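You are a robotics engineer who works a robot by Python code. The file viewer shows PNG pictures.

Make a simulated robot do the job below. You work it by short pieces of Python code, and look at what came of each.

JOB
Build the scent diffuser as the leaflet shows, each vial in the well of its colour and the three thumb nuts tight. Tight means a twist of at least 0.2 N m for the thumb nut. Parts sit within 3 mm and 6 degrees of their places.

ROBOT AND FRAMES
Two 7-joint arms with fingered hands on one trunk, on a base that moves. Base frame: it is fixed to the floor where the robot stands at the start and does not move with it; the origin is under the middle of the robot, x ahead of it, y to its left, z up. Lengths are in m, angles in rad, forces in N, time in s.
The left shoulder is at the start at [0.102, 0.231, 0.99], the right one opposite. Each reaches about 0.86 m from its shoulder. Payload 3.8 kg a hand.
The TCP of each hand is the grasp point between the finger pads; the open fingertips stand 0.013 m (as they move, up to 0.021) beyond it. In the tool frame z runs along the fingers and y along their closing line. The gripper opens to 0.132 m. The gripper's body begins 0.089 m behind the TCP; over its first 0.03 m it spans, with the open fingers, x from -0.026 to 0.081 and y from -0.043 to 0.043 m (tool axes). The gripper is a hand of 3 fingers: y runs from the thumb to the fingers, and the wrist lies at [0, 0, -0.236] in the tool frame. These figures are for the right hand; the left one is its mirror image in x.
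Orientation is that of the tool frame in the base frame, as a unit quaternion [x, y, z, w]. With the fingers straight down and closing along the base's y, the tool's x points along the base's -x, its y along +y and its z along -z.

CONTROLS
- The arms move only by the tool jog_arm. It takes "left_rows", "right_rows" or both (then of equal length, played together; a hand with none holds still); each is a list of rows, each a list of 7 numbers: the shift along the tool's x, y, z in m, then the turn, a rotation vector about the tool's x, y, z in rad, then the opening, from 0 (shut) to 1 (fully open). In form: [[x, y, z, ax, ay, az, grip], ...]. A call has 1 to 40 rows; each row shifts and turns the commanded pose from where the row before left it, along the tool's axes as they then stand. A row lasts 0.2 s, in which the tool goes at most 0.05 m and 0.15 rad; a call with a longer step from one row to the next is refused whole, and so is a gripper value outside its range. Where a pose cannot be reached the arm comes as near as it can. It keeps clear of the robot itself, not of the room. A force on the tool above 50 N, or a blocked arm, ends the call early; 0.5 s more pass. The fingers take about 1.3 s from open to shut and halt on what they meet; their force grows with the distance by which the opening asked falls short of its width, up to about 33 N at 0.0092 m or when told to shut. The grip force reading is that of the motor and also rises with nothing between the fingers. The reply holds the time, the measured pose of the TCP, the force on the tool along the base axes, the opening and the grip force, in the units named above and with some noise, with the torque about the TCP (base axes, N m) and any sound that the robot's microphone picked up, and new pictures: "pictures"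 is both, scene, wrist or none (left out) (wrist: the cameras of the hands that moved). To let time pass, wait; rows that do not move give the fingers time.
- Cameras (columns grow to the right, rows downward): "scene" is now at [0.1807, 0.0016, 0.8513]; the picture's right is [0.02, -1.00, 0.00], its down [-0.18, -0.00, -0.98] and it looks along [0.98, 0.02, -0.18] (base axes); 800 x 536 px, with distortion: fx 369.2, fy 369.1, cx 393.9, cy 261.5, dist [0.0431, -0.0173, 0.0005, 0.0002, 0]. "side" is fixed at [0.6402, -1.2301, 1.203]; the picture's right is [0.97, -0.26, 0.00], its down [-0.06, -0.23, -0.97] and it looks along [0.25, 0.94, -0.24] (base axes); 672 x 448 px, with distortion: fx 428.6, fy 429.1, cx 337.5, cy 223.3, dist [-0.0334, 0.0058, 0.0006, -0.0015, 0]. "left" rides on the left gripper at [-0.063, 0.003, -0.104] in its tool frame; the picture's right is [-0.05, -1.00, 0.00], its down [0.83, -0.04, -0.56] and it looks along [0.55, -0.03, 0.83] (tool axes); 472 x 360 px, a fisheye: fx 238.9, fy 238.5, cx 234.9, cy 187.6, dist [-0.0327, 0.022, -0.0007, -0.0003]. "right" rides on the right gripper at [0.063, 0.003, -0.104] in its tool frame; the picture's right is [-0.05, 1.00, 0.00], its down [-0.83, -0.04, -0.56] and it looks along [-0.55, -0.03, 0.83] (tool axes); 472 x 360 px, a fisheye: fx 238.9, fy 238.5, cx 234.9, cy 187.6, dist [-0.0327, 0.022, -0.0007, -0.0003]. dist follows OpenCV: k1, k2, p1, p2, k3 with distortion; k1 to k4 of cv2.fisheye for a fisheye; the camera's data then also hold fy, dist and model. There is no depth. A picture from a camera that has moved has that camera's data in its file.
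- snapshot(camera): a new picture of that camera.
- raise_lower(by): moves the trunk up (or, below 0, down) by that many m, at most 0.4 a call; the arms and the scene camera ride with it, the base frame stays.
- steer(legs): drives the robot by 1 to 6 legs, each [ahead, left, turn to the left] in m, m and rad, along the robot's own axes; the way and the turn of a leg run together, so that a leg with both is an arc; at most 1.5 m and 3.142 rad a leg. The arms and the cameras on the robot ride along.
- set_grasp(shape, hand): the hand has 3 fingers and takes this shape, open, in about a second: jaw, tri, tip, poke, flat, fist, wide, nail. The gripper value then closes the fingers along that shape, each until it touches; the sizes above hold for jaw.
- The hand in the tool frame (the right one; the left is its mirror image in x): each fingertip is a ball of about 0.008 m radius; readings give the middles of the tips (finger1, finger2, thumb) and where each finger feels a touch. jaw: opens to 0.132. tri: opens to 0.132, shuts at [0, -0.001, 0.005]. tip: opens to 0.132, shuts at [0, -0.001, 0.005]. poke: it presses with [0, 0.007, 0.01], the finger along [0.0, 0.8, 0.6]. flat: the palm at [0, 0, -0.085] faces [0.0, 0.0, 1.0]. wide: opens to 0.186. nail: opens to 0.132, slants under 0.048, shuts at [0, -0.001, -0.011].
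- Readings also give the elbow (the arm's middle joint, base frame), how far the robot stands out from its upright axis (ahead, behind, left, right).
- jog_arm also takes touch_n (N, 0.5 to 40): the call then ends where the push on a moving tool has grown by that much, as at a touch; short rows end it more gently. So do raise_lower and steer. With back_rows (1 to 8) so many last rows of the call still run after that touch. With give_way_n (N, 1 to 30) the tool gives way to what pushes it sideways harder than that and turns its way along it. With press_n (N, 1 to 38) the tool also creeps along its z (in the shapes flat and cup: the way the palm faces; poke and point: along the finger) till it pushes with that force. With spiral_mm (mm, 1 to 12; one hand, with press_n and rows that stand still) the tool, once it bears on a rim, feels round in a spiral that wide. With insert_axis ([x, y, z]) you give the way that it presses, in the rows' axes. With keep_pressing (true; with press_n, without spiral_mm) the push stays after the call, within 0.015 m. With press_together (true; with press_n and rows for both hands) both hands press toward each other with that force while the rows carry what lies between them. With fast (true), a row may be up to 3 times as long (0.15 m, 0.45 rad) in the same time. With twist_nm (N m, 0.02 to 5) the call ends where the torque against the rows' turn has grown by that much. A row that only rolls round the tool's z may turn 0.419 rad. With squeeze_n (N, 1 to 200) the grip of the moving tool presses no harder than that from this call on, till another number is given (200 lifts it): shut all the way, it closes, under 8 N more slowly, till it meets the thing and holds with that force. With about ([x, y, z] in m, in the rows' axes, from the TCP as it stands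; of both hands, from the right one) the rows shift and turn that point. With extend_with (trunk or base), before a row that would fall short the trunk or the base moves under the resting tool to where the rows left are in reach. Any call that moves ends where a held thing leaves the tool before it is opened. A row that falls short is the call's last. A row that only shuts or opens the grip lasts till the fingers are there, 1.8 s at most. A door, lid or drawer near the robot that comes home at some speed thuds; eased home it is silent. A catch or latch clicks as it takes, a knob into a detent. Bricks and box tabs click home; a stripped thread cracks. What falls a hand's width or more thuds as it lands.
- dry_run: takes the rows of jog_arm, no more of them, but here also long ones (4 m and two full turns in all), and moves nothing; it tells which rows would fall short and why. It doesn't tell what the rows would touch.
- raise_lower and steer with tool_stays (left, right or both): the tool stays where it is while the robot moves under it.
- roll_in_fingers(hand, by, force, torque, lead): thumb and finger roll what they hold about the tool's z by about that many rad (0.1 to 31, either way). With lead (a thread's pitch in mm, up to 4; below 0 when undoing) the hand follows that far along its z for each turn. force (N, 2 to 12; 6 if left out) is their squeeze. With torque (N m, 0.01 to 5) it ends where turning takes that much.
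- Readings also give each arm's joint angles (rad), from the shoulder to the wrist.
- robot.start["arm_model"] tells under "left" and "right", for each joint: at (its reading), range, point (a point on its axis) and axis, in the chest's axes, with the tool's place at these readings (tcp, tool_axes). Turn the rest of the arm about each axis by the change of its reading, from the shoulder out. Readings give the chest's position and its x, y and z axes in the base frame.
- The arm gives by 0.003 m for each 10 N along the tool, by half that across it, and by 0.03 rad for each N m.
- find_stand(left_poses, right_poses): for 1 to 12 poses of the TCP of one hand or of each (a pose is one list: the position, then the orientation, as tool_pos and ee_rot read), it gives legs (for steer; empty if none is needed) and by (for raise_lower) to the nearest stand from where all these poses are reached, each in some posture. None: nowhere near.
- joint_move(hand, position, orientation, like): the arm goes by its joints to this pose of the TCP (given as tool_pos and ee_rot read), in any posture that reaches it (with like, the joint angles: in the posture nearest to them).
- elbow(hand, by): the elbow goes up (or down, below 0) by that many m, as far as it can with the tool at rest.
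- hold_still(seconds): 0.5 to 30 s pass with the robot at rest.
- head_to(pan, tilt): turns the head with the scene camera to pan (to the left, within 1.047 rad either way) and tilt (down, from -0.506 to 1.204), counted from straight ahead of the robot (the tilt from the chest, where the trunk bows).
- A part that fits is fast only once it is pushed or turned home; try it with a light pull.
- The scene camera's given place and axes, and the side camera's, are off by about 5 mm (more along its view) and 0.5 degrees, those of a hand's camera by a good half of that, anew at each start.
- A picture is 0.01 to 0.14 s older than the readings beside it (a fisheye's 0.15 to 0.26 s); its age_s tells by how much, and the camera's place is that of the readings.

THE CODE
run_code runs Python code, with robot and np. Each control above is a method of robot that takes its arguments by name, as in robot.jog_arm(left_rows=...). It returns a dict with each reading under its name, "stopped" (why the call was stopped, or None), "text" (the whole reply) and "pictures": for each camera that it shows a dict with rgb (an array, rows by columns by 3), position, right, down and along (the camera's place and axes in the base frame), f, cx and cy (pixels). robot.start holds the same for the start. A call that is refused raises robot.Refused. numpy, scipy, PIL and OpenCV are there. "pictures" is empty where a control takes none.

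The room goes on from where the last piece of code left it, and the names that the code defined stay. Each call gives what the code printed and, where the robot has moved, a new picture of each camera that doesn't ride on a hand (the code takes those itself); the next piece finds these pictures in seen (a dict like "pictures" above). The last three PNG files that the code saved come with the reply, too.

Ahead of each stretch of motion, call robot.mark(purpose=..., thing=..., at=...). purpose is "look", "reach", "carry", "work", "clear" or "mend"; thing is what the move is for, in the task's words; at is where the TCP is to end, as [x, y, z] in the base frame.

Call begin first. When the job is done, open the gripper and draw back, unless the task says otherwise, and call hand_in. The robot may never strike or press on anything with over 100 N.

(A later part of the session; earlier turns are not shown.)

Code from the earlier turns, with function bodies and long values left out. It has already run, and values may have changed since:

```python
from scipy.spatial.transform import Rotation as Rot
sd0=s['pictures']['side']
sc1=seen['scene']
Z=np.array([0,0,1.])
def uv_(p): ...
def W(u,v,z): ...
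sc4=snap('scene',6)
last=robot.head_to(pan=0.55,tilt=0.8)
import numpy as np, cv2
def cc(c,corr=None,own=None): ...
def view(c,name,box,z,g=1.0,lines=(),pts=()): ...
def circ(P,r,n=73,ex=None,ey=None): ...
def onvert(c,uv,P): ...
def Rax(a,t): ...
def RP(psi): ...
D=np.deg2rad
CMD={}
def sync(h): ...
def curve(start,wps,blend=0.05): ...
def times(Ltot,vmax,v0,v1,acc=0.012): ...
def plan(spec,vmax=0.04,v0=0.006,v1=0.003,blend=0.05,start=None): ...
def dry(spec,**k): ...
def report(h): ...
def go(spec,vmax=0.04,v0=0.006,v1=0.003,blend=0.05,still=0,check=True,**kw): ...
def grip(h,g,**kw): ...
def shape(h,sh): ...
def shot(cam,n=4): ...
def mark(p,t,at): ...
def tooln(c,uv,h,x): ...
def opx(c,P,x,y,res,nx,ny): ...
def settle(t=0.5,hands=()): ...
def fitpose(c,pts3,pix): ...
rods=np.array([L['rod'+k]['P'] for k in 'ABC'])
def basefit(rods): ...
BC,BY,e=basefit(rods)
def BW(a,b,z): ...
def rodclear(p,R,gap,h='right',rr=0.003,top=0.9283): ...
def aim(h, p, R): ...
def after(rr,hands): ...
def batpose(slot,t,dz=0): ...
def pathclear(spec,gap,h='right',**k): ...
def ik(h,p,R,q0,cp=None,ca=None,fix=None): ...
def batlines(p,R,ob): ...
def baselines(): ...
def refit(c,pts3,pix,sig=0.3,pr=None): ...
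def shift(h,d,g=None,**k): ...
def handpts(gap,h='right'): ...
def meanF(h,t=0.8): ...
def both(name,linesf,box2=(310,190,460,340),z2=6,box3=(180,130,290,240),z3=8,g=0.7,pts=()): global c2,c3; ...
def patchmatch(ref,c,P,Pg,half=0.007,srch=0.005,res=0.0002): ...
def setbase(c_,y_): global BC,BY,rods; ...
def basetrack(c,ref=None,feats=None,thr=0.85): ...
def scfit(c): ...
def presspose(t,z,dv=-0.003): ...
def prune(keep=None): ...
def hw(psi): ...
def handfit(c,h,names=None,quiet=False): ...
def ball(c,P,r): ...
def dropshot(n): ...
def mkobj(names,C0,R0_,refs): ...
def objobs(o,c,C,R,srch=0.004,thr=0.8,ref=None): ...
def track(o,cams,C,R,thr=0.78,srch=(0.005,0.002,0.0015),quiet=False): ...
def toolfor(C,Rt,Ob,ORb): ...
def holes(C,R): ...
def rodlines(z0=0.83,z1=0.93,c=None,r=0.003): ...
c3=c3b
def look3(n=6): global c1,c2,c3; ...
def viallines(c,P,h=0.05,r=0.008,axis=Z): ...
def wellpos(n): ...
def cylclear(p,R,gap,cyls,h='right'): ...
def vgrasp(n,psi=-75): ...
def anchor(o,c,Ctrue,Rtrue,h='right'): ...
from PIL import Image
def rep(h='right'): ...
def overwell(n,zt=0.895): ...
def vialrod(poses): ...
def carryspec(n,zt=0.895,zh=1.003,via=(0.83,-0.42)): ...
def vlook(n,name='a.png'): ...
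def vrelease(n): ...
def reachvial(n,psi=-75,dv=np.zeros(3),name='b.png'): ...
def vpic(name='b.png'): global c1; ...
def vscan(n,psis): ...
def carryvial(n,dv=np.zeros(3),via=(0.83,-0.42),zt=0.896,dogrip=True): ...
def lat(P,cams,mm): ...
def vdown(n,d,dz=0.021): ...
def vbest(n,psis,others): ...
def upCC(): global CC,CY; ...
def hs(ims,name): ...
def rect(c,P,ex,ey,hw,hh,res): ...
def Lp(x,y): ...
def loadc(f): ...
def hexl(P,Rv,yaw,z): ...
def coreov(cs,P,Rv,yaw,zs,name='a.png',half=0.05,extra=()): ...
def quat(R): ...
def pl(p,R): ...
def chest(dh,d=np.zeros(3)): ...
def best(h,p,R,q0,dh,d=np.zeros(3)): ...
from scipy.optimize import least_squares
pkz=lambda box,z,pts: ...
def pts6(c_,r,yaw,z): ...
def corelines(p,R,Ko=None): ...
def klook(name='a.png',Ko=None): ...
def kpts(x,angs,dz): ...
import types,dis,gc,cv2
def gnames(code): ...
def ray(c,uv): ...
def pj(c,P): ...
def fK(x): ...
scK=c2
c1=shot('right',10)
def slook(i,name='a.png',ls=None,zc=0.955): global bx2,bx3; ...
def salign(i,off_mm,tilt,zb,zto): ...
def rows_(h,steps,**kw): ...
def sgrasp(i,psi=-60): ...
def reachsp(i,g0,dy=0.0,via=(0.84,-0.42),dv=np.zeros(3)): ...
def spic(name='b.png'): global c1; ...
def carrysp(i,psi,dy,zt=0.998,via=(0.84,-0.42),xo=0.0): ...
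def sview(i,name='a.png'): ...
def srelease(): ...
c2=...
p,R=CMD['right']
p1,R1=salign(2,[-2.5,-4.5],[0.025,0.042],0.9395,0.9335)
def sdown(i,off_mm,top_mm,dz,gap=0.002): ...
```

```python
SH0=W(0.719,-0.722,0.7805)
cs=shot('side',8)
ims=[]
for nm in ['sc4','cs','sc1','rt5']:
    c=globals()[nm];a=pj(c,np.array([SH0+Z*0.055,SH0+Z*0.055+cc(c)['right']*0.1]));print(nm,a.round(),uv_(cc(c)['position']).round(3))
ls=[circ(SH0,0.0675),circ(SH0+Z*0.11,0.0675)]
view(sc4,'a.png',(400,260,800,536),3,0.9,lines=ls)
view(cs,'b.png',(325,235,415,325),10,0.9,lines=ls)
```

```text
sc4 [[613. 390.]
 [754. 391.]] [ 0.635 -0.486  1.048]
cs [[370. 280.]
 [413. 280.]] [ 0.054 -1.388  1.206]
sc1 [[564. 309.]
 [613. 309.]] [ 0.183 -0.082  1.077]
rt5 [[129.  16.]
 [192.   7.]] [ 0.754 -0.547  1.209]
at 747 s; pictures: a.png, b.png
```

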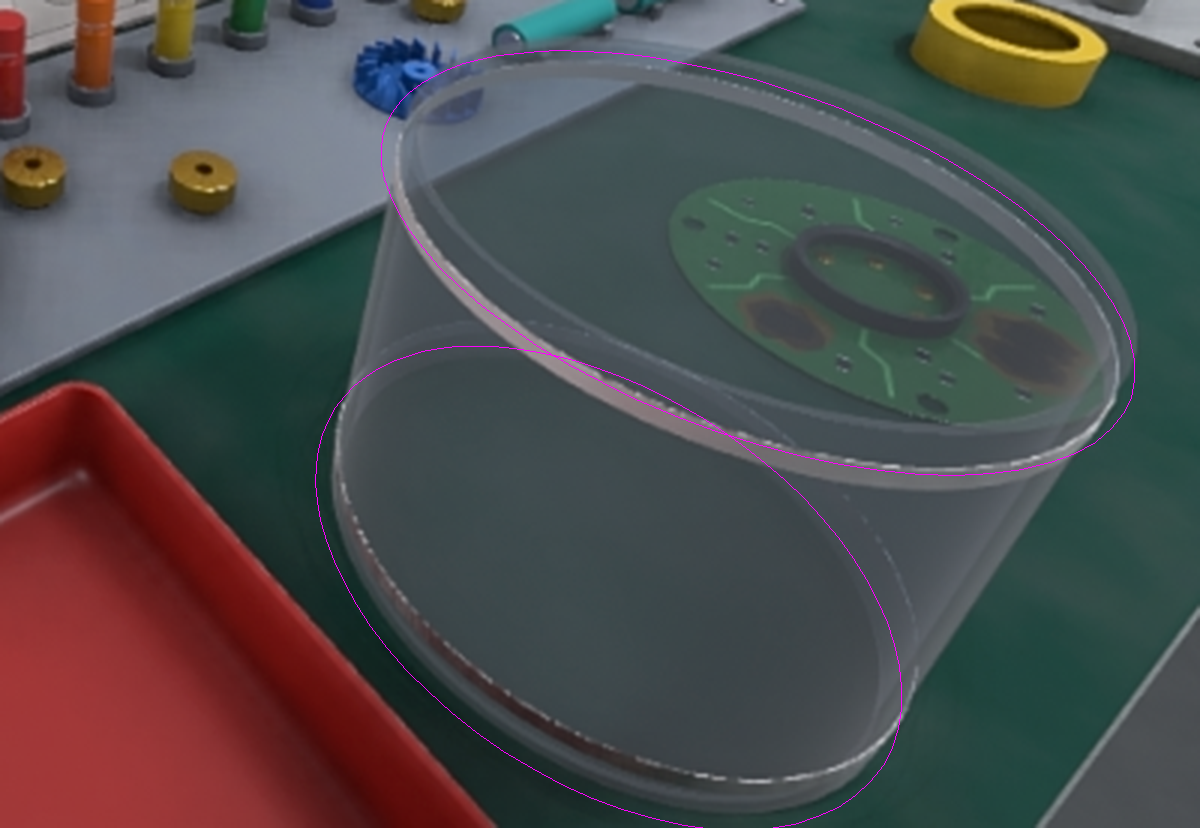

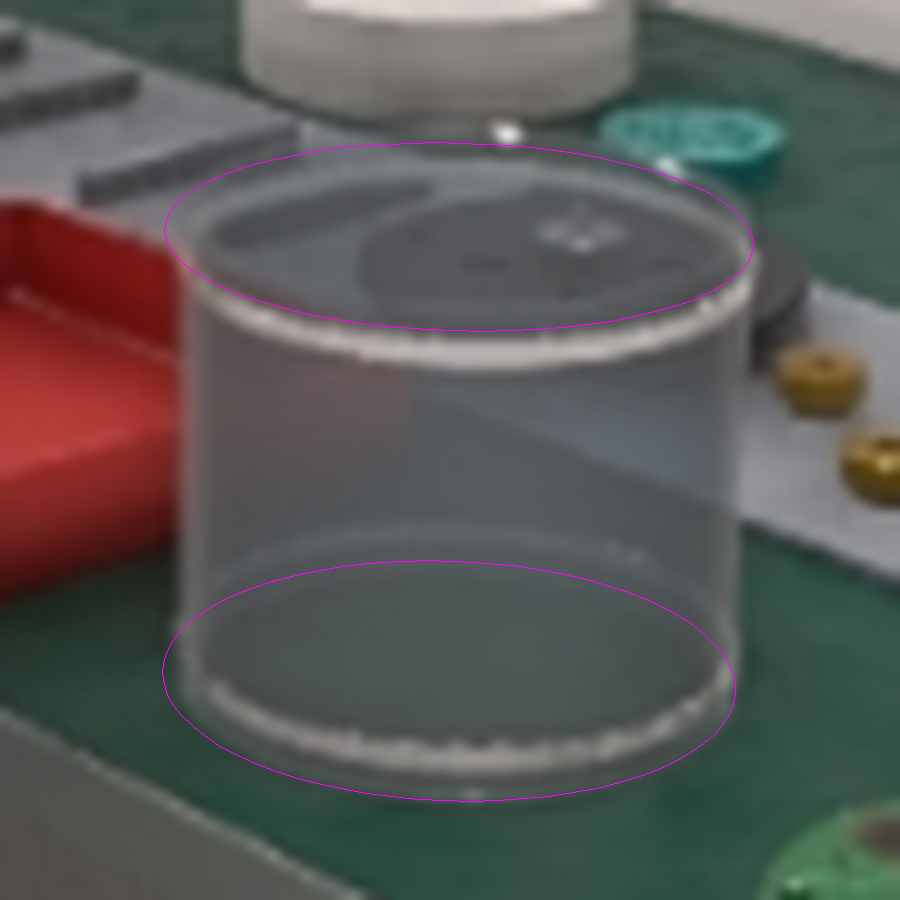

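```python
def cdist(c,P,r,pts):
    cur=pj(c,circ(P,r,n=721));return np.array([np.linalg.norm(cur-q,axis=1).min()*(1 if cv2.pointPolygonTest(cur.astype(np.float32),tuple(map(float,q)),False)<0 else -1) for q in pts])
pb_=pkz((400,260),3,[(333,490),(350,550),(420,645),(520,732),(640,793),(740,813),(830,795),(890,750)])
pt_=pkz((400,260),3,[(397,130),(450,66),(560,39),(680,52),(850,108),(1000,188),(1110,275),(1137,340)])
pbs=pkz((325,235),10,[(175,670),(470,798),(742,680)]);pts_=pkz((325,235),10,[(170,240),(450,145),(757,255)])
def fS(x):
    P=W(x[0],x[1],0);return np.concatenate([cdist(sc4,P+Z*0.7805,x[2],pb_),cdist(sc4,P+Z*x[3],x[2],pt_),0.5*cdist(cs,P+Z*0.7805,x[2],pbs),0.5*cdist(cs,P+Z*x[3],x[2],pts_)])
s=least_squares(fS,[0.72,-0.725,0.066,0.89],diff_step=3e-4);print(s.x,s.fun.round(1))
SH0=W(s.x[0],s.x[1],0.7805);ls=[circ(SH0,s.x[2]),circ(SH0*[1,1,0]+Z*s.x[3],s.x[2]),circ(SH0*[1,1,0]+Z*(s.x[3]-0.008),s.x[2]),circ(SH0+Z*0.008,s.x[2])]
view(sc4,'a.png',(490,260,800,536),4,0.8,lines=ls)
c2=shot('scene',6)
view(scK,'b.png',(290,260,480,380),7,0.55,lines=[circ(BC*[1,1,0]+Z*0.7955,0.065),circ(BC*[1,1,0]+Z*0.7985,0.059),circ(BC*[1,1,0]+Z*0.7805,0.065)]);print(uv_(BC))
```

```text
[ 0.7197 -0.7278  0.0672  0.8902] [-0.5 -0.1 -1.7 -0.8  0.7  1.2 -0.4  0.4  0.3  0.8  2.2  1.  -1.7 -2.4  0.9 -0.4  0.4 -0.5 -0.5  0.7  0.2 -0.8]
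[ 0.7349 -0.2307  0.    ]
at 752 s; pictures: a.png, b.png
```

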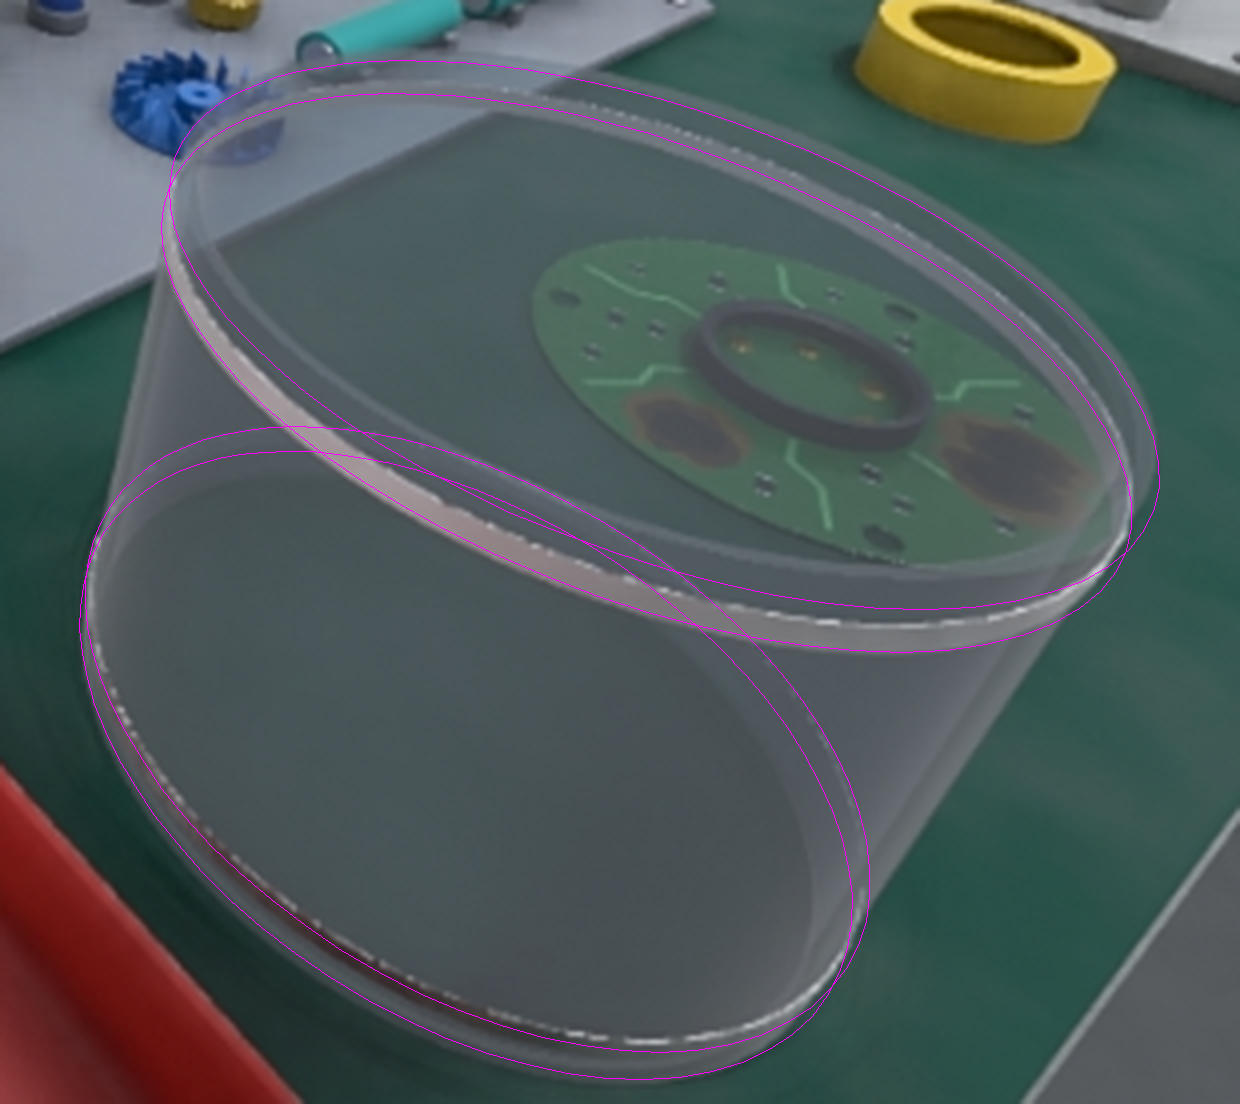

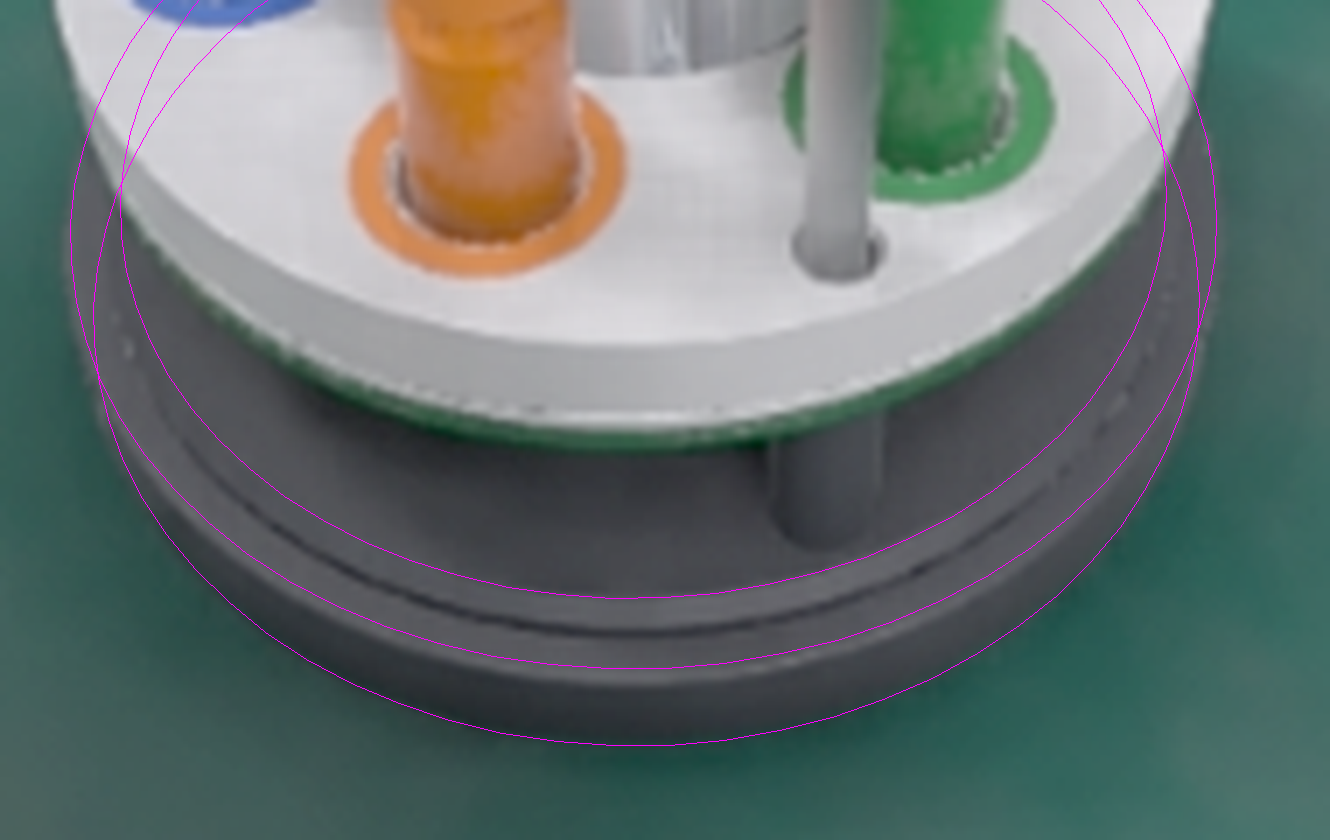

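```python
pt2=pkz((490,260),4,[(205,245),(330,390),(560,510),(750,560),(900,575),(1030,555),(400,52),(700,105),(1000,265),(1150,450)])
def fS(x):
    P=W(x[0],x[1],0);return np.concatenate([cdist(sc4,P+Z*0.7805,x[2],pb_[2:7]),cdist(sc4,P+Z*x[3],x[2]-0.001,pt2[:6]),cdist(sc4,P+Z*x[3],x[2],pt2[6:]),0.5*cdist(cs,P+Z*0.7805,x[2],pbs[1:2]),0.5*cdist(cs,P+Z*0.785,x[2]+0.002,pbs[[0,2]]),0.5*cdist(cs,P+Z*0.887,x[2]+0.002,pts_[[0,2]])])
s=least_squares(fS,[0.72,-0.725,0.065,0.895],diff_step=3e-4);print(s.x,s.fun.round(1))
S_=handpts(0.13);print(S_[S_[:,1]<0][:12].round(4))
print([ (k_,v_) for k_,v_ in robot.start.items() if k_ not in('pictures','text','arm_model')][:0])
Image.fromarray(np.asarray(sc1['rgb']).astype(np.uint8)[0:200,0:400]).resize((1200,600),Image.LANCZOS).save('a.png')
view(sd0,'b.png',(40,50,180,190),6,0.8)
```

```text
[ 0.7185 -0.7248  0.0644  0.8942] [-1.8 -1.2  0.4  1.6  1.9  0.2  1.9  1.2 -0.7 -1.  -2.4  1.5  0.4 -2.5  0.5 -0.1  0.   0.2  0.3  0.1]
[[ 0.     -0.031  -0.09    0.0115]
 [ 0.     -0.0364 -0.0839  0.0115]
 [ 0.     -0.0419 -0.0777  0.0115]
 [ 0.     -0.0473 -0.0716  0.0115]
 [ 0.     -0.0527 -0.0654  0.0115]
 [ 0.     -0.0582 -0.0593  0.0115]
 [ 0.     -0.0636 -0.0531  0.0115]
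 [ 0.     -0.069  -0.047   0.0115]
 [ 0.     -0.069  -0.047   0.0102]
 [ 0.     -0.0691 -0.043   0.0102]
 [ 0.     -0.0691 -0.039   0.0102]
 [ 0.     -0.0691 -0.035   0.0102]]
[]
at 752 s; pictures: a.png, b.png
```

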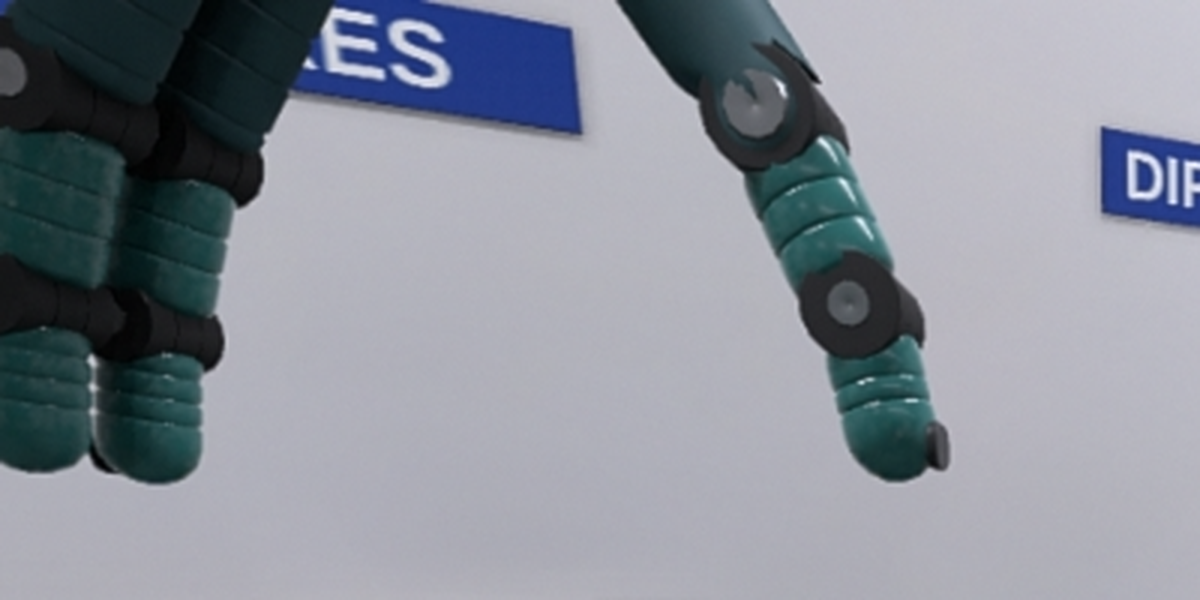

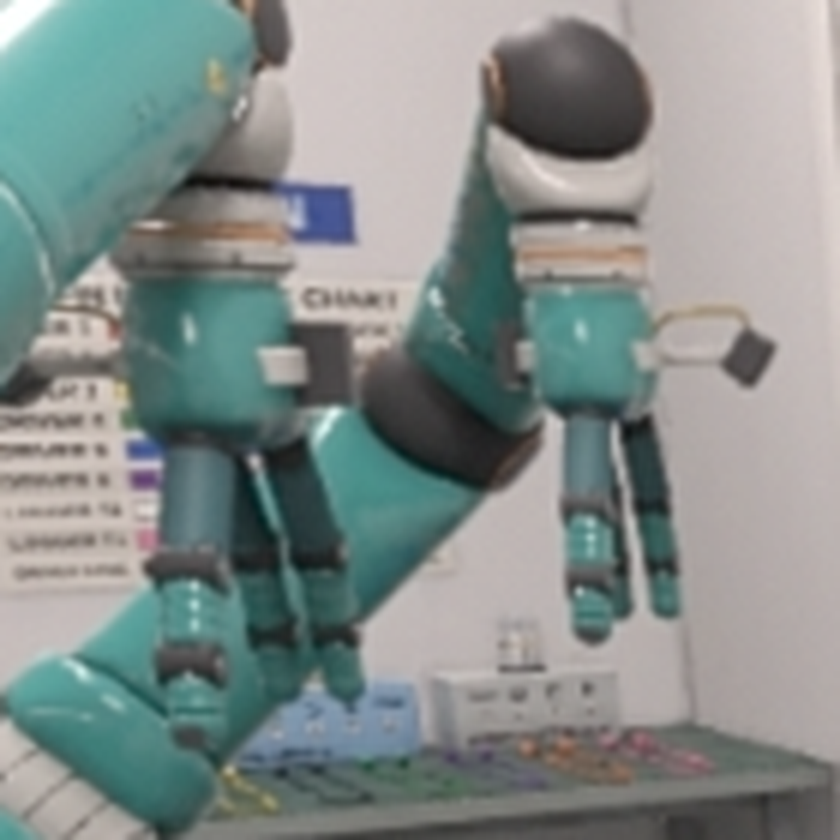

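```python
SH0=W(0.719,-0.726,0.7805)
p,R=CMD['right']
for ps in [-90,-60,-30,0,30,50]:
    Rh=RP(D(ps));Rm=R@Rot.from_rotvec(Rot.from_matrix(R.T@Rh).as_rotvec()*0.4).as_matrix()
    spec={'right':[(p*[1,1,0]+Z*0.975,R,0.2),(W(0.80,-0.45,0.975),Rm,0.5),(SH0*[1,1,0]+Z*0.95,Rh,1),(SH0*[1,1,0]+Z*0.89,Rh,1)]}
    print(ps,dry(spec,blend=[0.02,0.08,0.02],vmax=0.045))
    q0=np.array(last['right_joint angles']);cp=np.array(last['chest position']);ca=np.array(last['chest axes'])
    print('   ',[ (ik('right',P_,Rh,np.array([1.6,1.5,-1.7,2.2,1.6,-1.1,0.3]),cp,ca)[0].round(2).tolist()) for P_ in (SH0*[1,1,0]+Z*0.89,)])
```

```text
-90 (17, 'right hand would fall short: row 11, 12, 13, 14, 15 (row 11: joint 4 at its end (1 is at the shoulder); short by 0.042 m and 0.017 rad; the last pose is in reach with the trunk moved by -0.25 m; with extend_with the robot looks for a place from which the rows are in reach)')
    [[1.51, 1.99, -1.78, 2.77, 1.26, -1.11, 1.42]]
-60 (17, 'right hand would fall short: row 11, 12, 13, 14, 15 (row 11: joint 4 at its end (1 is at the shoulder); short by 0.042 m and 0.052 rad; the last pose is in reach with the trunk moved by -0.25 m; with extend_with the robot looks for a place from which the rows are in reach)')
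    [[1.5, 1.99, -1.77, 2.77, 1.27, -1.11, 0.89]]
-30 (17, 'right hand would fall short: row 11, 12, 13, 14, 15 (row 11: joint 4 at its end (1 is at the shoulder); short by 0.042 m and 0.105 rad; the last pose is in reach with the trunk moved by -0.25 m; with extend_with the robot looks for a place from which the rows are in reach)')
    [[1.5, 1.99, -1.77, 2.77, 1.27, -1.11, 0.37]]
0 (19, 'right hand would fall short: row 12, 13, 14, 15, 16, 17 (row 12: joint 4, 6 at its end (1 is at the shoulder); short by 0.018 m and 0.07 rad; the last pose is in reach with the trunk moved by -0.25 m; with extend_with the robot looks for a place from which the rows are in reach)')
    [[1.49, 1.99, -1.76, 2.77, 1.27, -1.11, -0.15]]
30 (23, 'right hand would fall short: row 15, 16, 17, 18, 19, 20, 21 (row 15: joint 4, 6 at its end (1 is at the shoulder); short by 0.028 m and 0.122 rad; the last pose is in reach with the trunk moved by -0.25 m; with extend_with the robot looks for a place from which the rows are in reach)')
    [[1.48, 1.99, -1.75, 2.77, 1.27, -1.1, -0.68]]
50 (25, 'right hand would fall short: row 16, 17, 18, 19, 20, 21, 22, 23 (row 16: joint 4, 6 at its end (1 is at the shoulder); short by 0.016 m and 0.087 rad; the last pose is in reach with the trunk moved by -0.25 m; with extend_with the robot looks for a place from which the rows are in reach)')
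    [[1.48, 1.99, -1.75, 2.77, 1.27, -1.1, -1.03]]
at 757 s; pictures: scene, side
```

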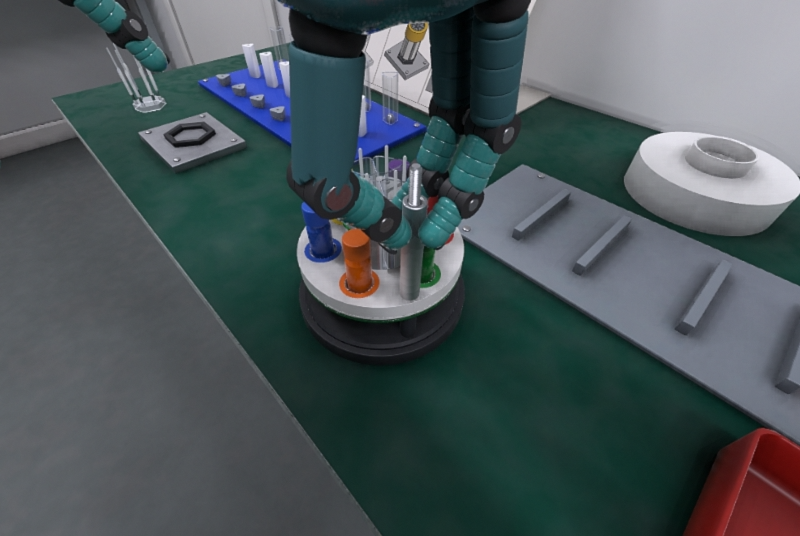

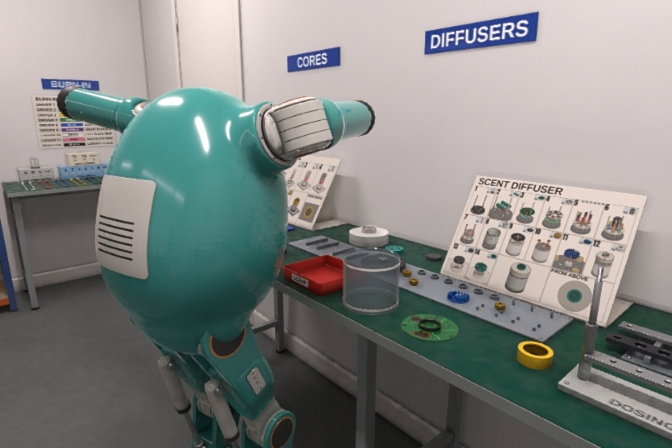

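```python
hd=last['robot x, y, heading'][2];fw=np.array([np.cos(hd),np.sin(hd),0])
cp=np.array(last['chest position']);ca=np.array(last['chest axes'])
for back in (0.09,0.11):
    print('back',back)
    q=np.array([1.5,1.8,-1.7,2.3,1.4,-1.1,0.3])
    for nm,P_,ps in [('shell',SH0*[1,1,0]+Z*0.89,0),('shell',SH0*[1,1,0]+Z*0.96,0),('up',W(0.75,-0.68,1.0),0),('via',W(0.81,-0.46,1.055),0),('top',BC*[1,1,0]+Z*1.055,0),('seat',BC*[1,1,0]+Z*0.905,0),('rodA',rods[0]*[1,1,0]+Z*0.93,0),('rodA',rods[0]*[1,1,0]+Z*0.98,0),('rodB',rods[1]*[1,1,0]+Z*0.93,0),('rodB',rods[1]*[1,1,0]+Z*0.98,0),('deck',W(0.912,-0.579,0.81),0),('nut3',W(0.924,-0.9157,0.797),0),('imp',W(0.88,-0.853,0.8),0)]:
        q,e=ik('right',P_,RP(D(ps)),q,cp-fw*back,ca);print('  ',nm,q.round(2),round(float(e),4))
```

```text
back 0.09
   shell [ 1.55  1.77 -1.67  2.49  1.45 -1.14 -0.23] 0.0
   shell [ 1.71  1.87 -1.55  2.51  1.7  -1.3  -0.32] 0.0
   up [ 1.82  1.69 -1.48  2.38  1.82 -1.4  -0.25] 0.0
   via [ 2.02  0.96 -1.46  1.79  1.92 -1.5  -0.05] 0.0
   top [ 2.16  0.24 -1.44  1.14  1.96 -1.53  0.04] 0.0
   seat [ 1.95  0.16 -1.59  1.19  1.81 -1.31  0.09] 0.0
   rodA [ 2.01 -0.01 -1.54  0.93  1.85 -1.39  0.02] 0.0
   rodA [ 2.08  0.02 -1.49  0.92  1.9  -1.46  0.01] 0.0
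   rodB [ 1.95  0.16 -1.56  1.01  1.84 -1.38 -0.08] 0.0
   rodB [ 2.03  0.19 -1.52  1.01  1.88 -1.45 -0.09] 0.0
   deck [ 1.62  1.02 -1.74  1.58  1.65 -1.07 -0.42] 0.0
   nut3 [ 1.33  1.54 -1.74  1.36  1.9  -0.95 -1.3 ] 0.0
   imp [ 1.38  1.6  -1.75  1.69  1.71 -0.91 -0.97] 0.0
back 0.11
   shell [ 1.57  1.73 -1.66  2.43  1.48 -1.15 -0.26] 0.0
   shell [ 1.71  1.82 -1.55  2.44  1.71 -1.3  -0.34] 0.0
   up [ 1.82  1.65 -1.49  2.31  1.82 -1.41 -0.28] 0.0
   via [ 2.01  0.93 -1.46  1.71  1.92 -1.52 -0.11] 0.0
   top [ 2.15  0.21 -1.44  1.03  1.95 -1.56 -0.03] 0.0
   seat [ 1.94  0.14 -1.58  1.09  1.81 -1.33  0.02] 0.0
   rodA [ 2.   -0.05 -1.54  0.79  1.86 -1.41 -0.07] 0.0
   rodA [ 2.07 -0.02 -1.49  0.79  1.89 -1.48 -0.08] 0.0
   rodB [ 1.94  0.12 -1.55  0.88  1.84 -1.4  -0.17] 0.0
   rodB [ 2.02  0.15 -1.51  0.87  1.88 -1.48 -0.18] 0.0
   deck [ 1.61  0.97 -1.72  1.48  1.67 -1.09 -0.48] 0.0
   nut3 [ 1.32  1.48 -1.69  1.27  1.91 -0.99 -1.32] 0.0
   imp [ 1.37  1.55 -1.71  1.61  1.73 -0.95 -1.  ] 0.0
at 757 s; pictures: none, as the robot has not moved
```

```python
t_=srelease();print(t_,last['right_fingertips'])
assert last['right_fingertips'][0][1]>0.011 and last['right_fingertips'][1][1]>0.011
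p,R=CMD['right'];Rh=RP(0);p1=p+R@[0,0.002,0]
Rm=R@Rot.from_rotvec(Rot.from_matrix(R.T@Rh).as_rotvec()*0.45).as_matrix()
pS=SH0*[1,1,0]+Z*0.955+fw*0.115
spec={'right':[(p1+Z*0.008,R,0.16),(p1*[1,1,0]+Z*0.975,R,0.16),(W(0.81,-0.42,0.975),Rm,0.6),(pS,Rh,1)]}
mark('reach','shell tube',SH0*[1,1,0]+Z*0.892)
go(spec,blend=[0.002,0.02,0.07],v0=0.003,v1=0.005)
r=robot.steer(legs=[[-0.115,0,0]]);after(r,['right']);sync('right');sync('left')
print(r['robot x, y, heading'],uv_(CMD['right'][0]),uv_(CMD['left'][0]))
shape('right','wide');settle(0.5,['right'])
look3();Image.fromarray(np.asarray(c1['rgb']).astype(np.uint8)).resize((944,720)).save('b.png')
ls=[circ(SH0,0.065),circ(SH0*[1,1,0]+Z*0.895,0.065)]
view(c1,'b.png',(60,0,420,300),3,0.9,lines=ls)
cs=shot('side',6);view(cs,'a.png',(315,150,435,325),6,0.9,lines=ls)
```

```text
right uv [ 0.7112 -0.2783  0.8991] err mm [-0.  -0.1  2.1] mrad [ 1. 10.  3.] gap 0.0115 gf 0.1 F [-0.4  0.8 -0.5] T [-0.02 -0.   -0.01] q [1.864, 0.279, -1.489, 1.806, 1.552, -1.361, 2.272]
None [[0.0114, 0.0131, 0.0057], [-0.0116, 0.0125, 0.0047], [-0.0001, -0.0133, 0.0037]]
right uv [ 0.8301 -0.697   0.9554] err mm [ 0.4 -2.3  0.4] mrad [-2.  9. -0.] gap 0.1313 gf 0.0 F [ 0.1 -0.4  0.2] T [-0.02 -0.04  0.01] q [1.457, 1.789, -1.297, 2.407, 1.705, -1.332, -0.344]
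right uv [ 0.723  -0.7279  0.9563] err mm [-106.7  -33.1    1.3] mrad [-1.  6.  1.] gap 0.1314 gf 0.2 F [-0.3  0.3  0.3] T [ 0.    0.01 -0.01] q [1.456, 1.789, -1.297, 2.407, 1.705, -1.328, -0.346]
[0.5256, -0.3047, 0.717] [ 0.723  -0.7279  0.9563] [ 0.5149 -0.1122  0.9264]
right uv [ 0.7234 -0.7278  0.9559] err mm [ 0.4  0.1 -0.4] mrad [-2.  2.  0.] gap 0.185 gf 0.0 F [-1.2  0.5  0.1] T [0.01 0.02 0.04] q [1.456, 1.789, -1.297, 2.407, 1.705, -1.328, -0.346]
[[0.0116, 0.1009, -0.0119], [-0.0118, 0.1006, -0.0117], [0.0003, -0.1015, -0.015]]
right uv [ 0.7234 -0.7278  0.9559] err mm [ 0.4  0.1 -0.4] mrad [-2.  2.  0.] gap 0.1851 gf 0.0 F [0.1 0.2 0. ] T [-0.01 -0.03  0.04] q [1.456, 1.789, -1.297, 2.407, 1.705, -1.328, -0.346]
at 772 s; pictures: scene, side, b.png, a.png
```

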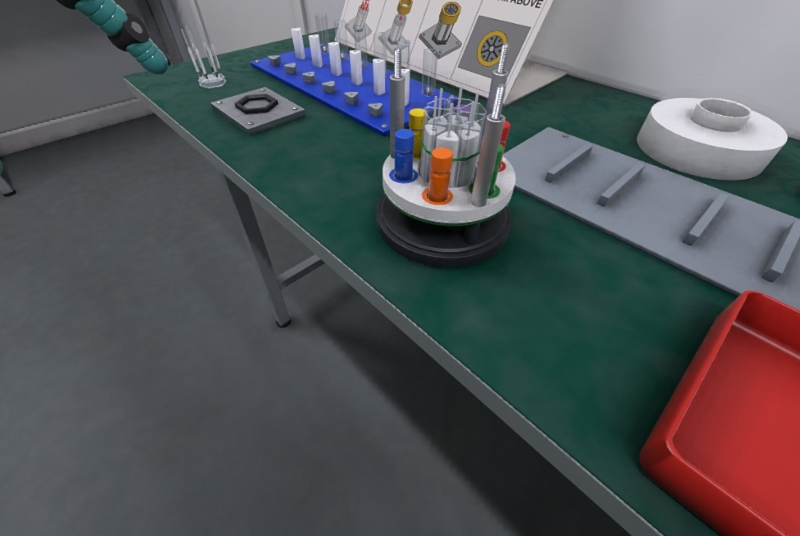

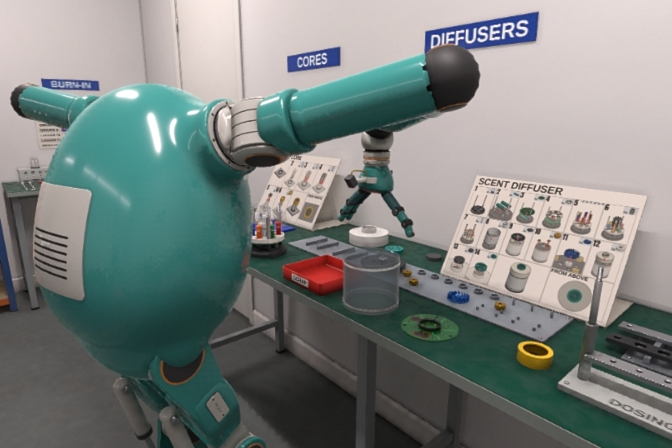

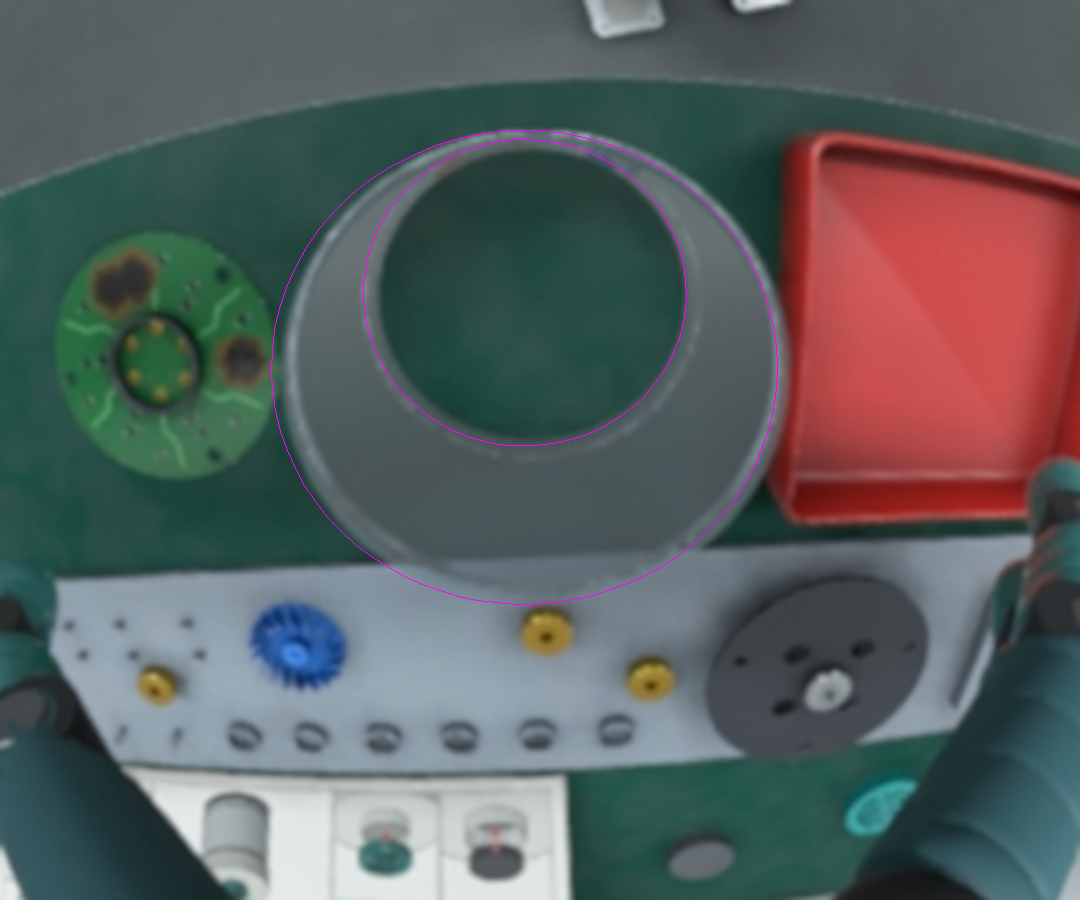

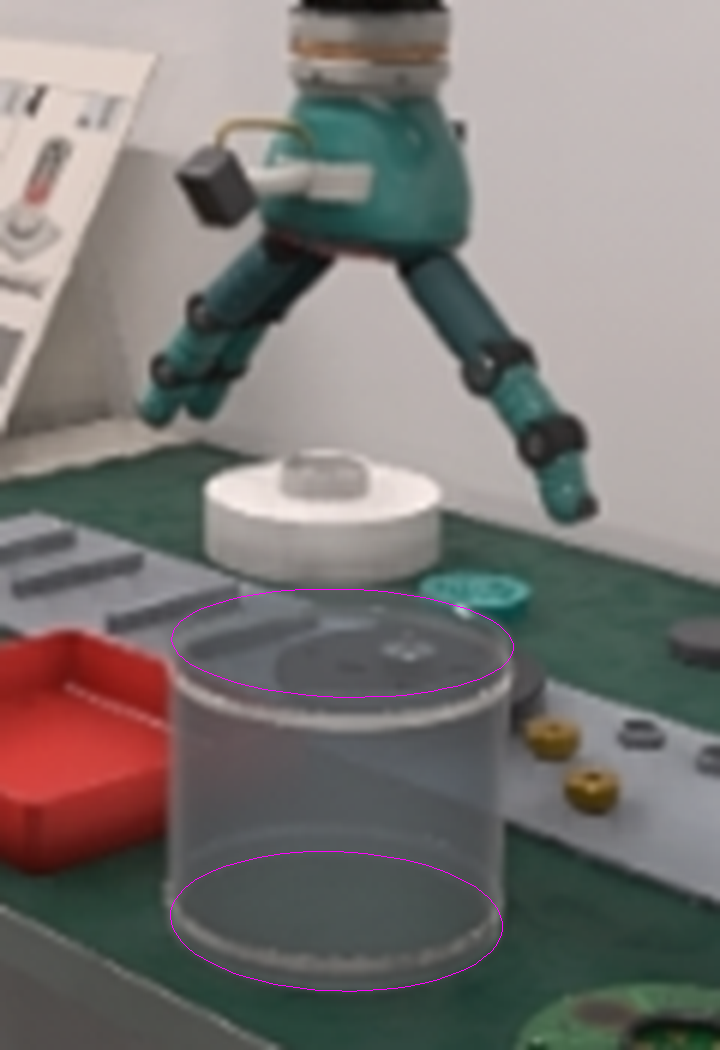

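```python
rtD=c1
pg=W(0.719,-0.7235,0.892)-Rh[:,1]*0.0
go({'right':[(pg+Z*0.03,Rh,0.85),(pg,Rh,0.82)]},vmax=0.02,v0=0.005,v1=0.002,blend=0.01,still=2);print(last['right_fingertips'])
c1=shot('right');cs=shot('side',6);p,R=CMD['right'];off=(c1['position']-(p+R@[0.063,0.003,-0.104]))
Image.fromarray(np.asarray(c1['rgb']).astype(np.uint8)).resize((944,720)).save('c.png')
view(c1,'b.png',(60,0,420,300),3,0.9,lines=[circ(p+off+Z*0.003,0.065)])
view(cs,'a.png',(320,200,425,325),8,0.9)
```

```text
right uv [ 0.7188 -0.7232  0.8909] err mm [-0.2  0.3 -1.1] mrad [-0. -2.  1.] gap 0.1508 gf 0.1 F [-0.4  0.3 -0.4] T [ 0.   -0.01  0.04] q [1.312, 1.698, -1.37, 2.414, 1.484, -1.208, -0.251]
[[0.0124, 0.0828, -0.0009], [-0.0116, 0.084, -0.0002], [-0.0001, -0.0853, -0.0025]]
at 780 s; pictures: scene, side, c.png, b.png, a.png
```

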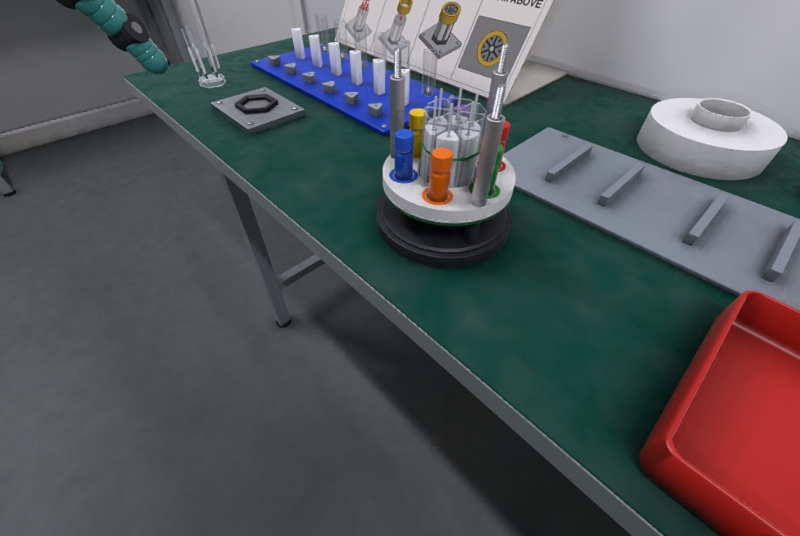

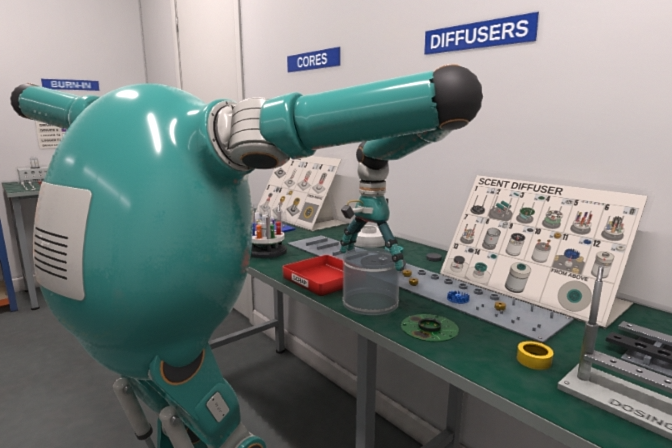

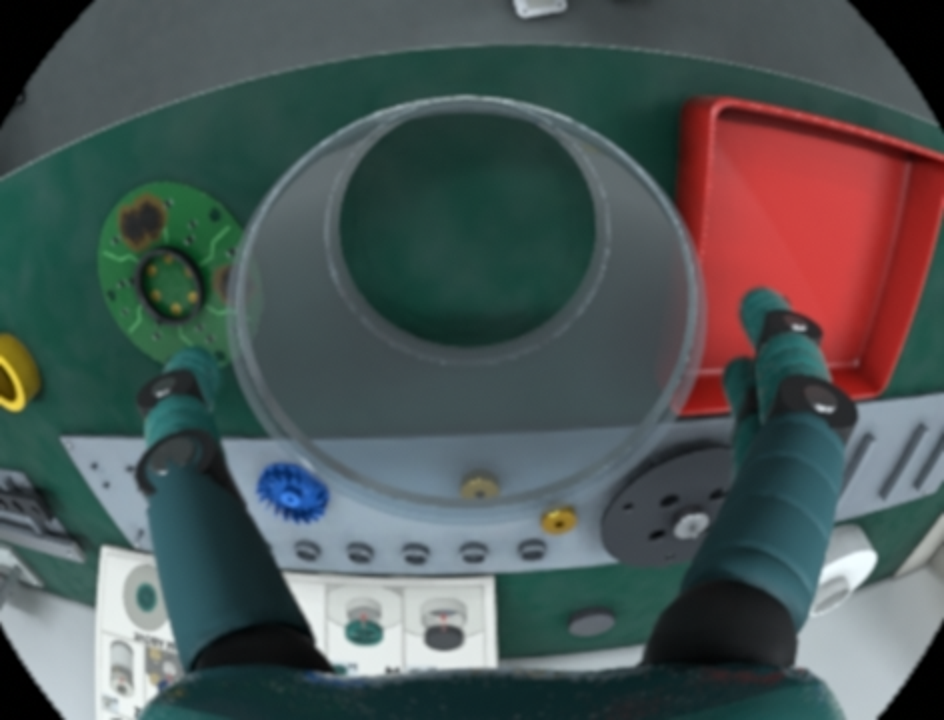

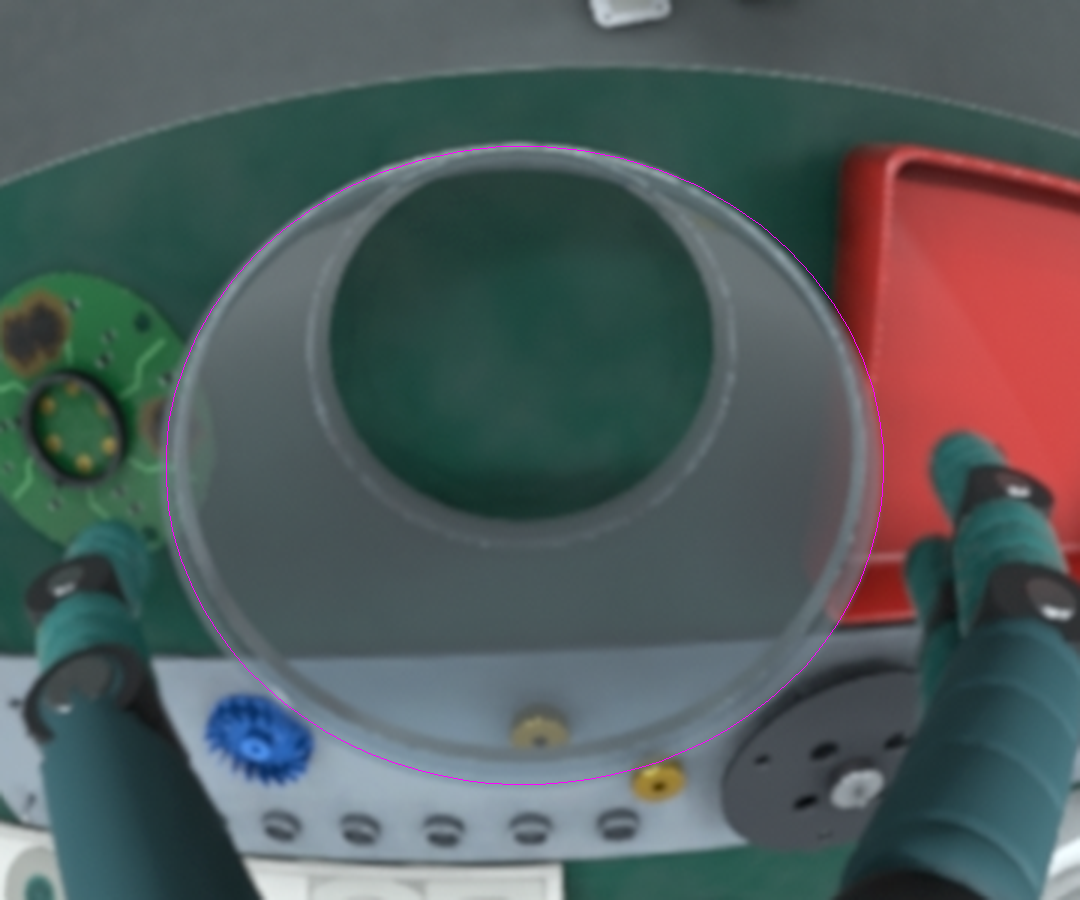

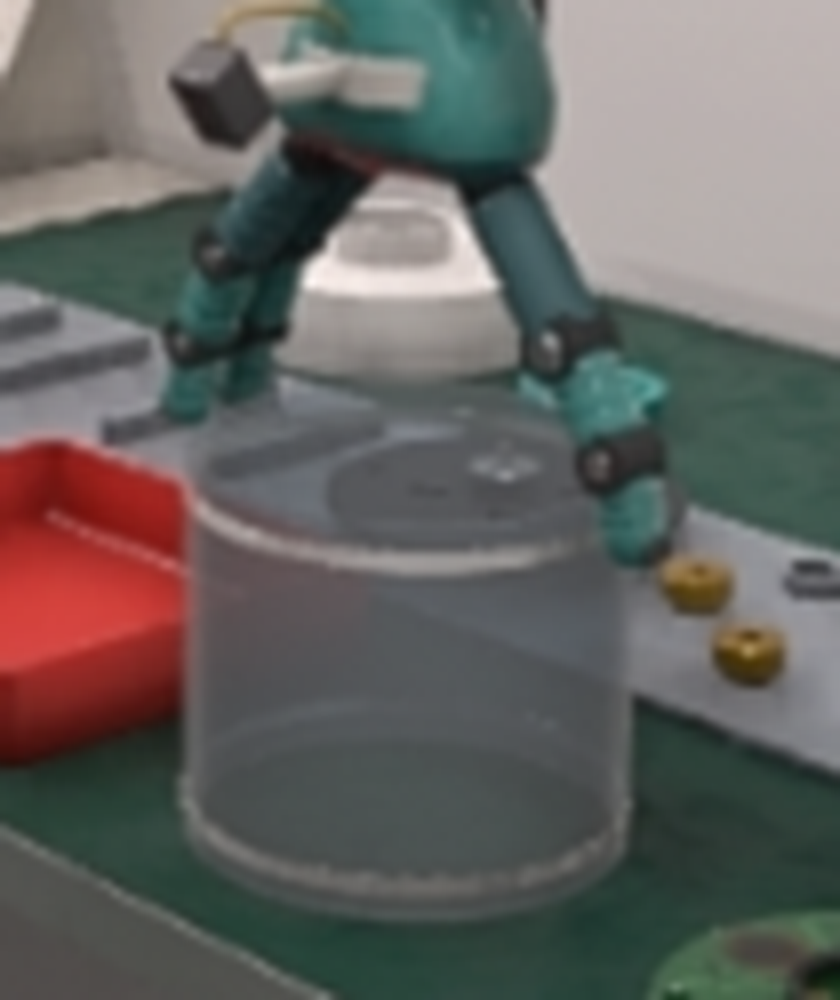

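```python
shift('right',-Z*0.002,g=0.77,v0=0.002,v1=0.002)
grip('right',0,squeeze_n=18);rep()
c1=shot('right');shG=c1
mark('carry','shell tube',BC*[1,1,0]+Z*0.903)
shift('right',Z*0.012,vmax=0.004,v0=0.002,v1=0.002,still=4);rep()
c1=shot('right')
hs([view(shG,None,(60,20,420,300),2,0.9),view(c1,None,(60,20,420,300),2,0.9)],'b.png')
cs=shot('side',6);view(cs,'a.png',(320,200,425,325),8,0.9)
```

```text
right uv [ 0.7203 -0.7219  0.8891] err mm [ 1.3  1.6 -0.9] mrad [-0. -2.  1.] gap 0.1448 gf 0.1 F [-0.1 -0.4  0.6] T [ 0.02 -0.02  0.03] q [1.309, 1.696, -1.372, 2.412, 1.477, -1.206, -0.25]
  * right_touch : [[0.0096, 0.061, 0.0009], [-0.0109, 0.061, 0.0029], [-0.0012, -0.0673, -0.0064]]
right uv [ 0.7203 -0.722   0.8892] err mm [ 1.3  1.5 -0.8] mrad [-3. -3.  1.] gap 0.124 gf 18.6 F [-0.8 -0.3  0.9] T [-0.16 -0.01  0.01] q [1.309, 1.695, -1.372, 2.412, 1.477, -1.208, -0.25]
clock: 786.9
right_tool_pos: [0.9592, -0.3464, 0.8892]
right_force: [-0.6, -0.6, 0.9]
right_mean force: [-0.1, 0.1, 0.12]
right_wrist_torque: [-0.14, -0.08, 0.01]
right_finger_gap: 0.124
right_finger_force: 18.6
right_shape: wide
right_fingertips: [[0.0117, 0.0675, 0.0046], [-0.0115, 0.0687, 0.0049], [0.0001, -0.0764, 0.0028]]
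right_touch: [[0.0096, 0.061, 0.0009], [-0.0109, 0.061, 0.0029], [-0.0012, -0.0673, -0.0064]]
  * right_touch : [[0.011, 0.0625, 0.0024], [-0.0111, 0.0621, 0.0039], [-0.0015, -0.0663, -0.0072]]
right uv [ 0.7184 -0.7233  0.9022] err mm [-0.6  0.2  0.2] mrad [-0. -2.  1.] gap 0.1254 gf 18.1 F [-0.2  1.  -1.4] T [-0.01  0.03 -0.01] q [1.332, 1.714, -1.351, 2.421, 1.518, -1.229, -0.262]
clock: 789.7
right_tool_pos: [0.9581, -0.3484, 0.9022]
right_force: [-0.6, 0.8, -1.4]
right_mean force: [-0.09, 0.11, -1.5]
right_wrist_torque: [-0.02, 0.02, -0.01]
right_finger_gap: 0.1254
right_finger_force: 18.1
right_shape: wide
right_fingertips: [[0.0121, 0.066, 0.006], [-0.0121, 0.0666, 0.0068], [0.0006, -0.0747, 0.0045]]
right_touch: [[0.011, 0.0625, 0.0024], [-0.0111, 0.0621, 0.0039], [-0.0015, -0.0663, -0.0072]]
at 792 s; pictures: scene, side, b.png, a.png
```

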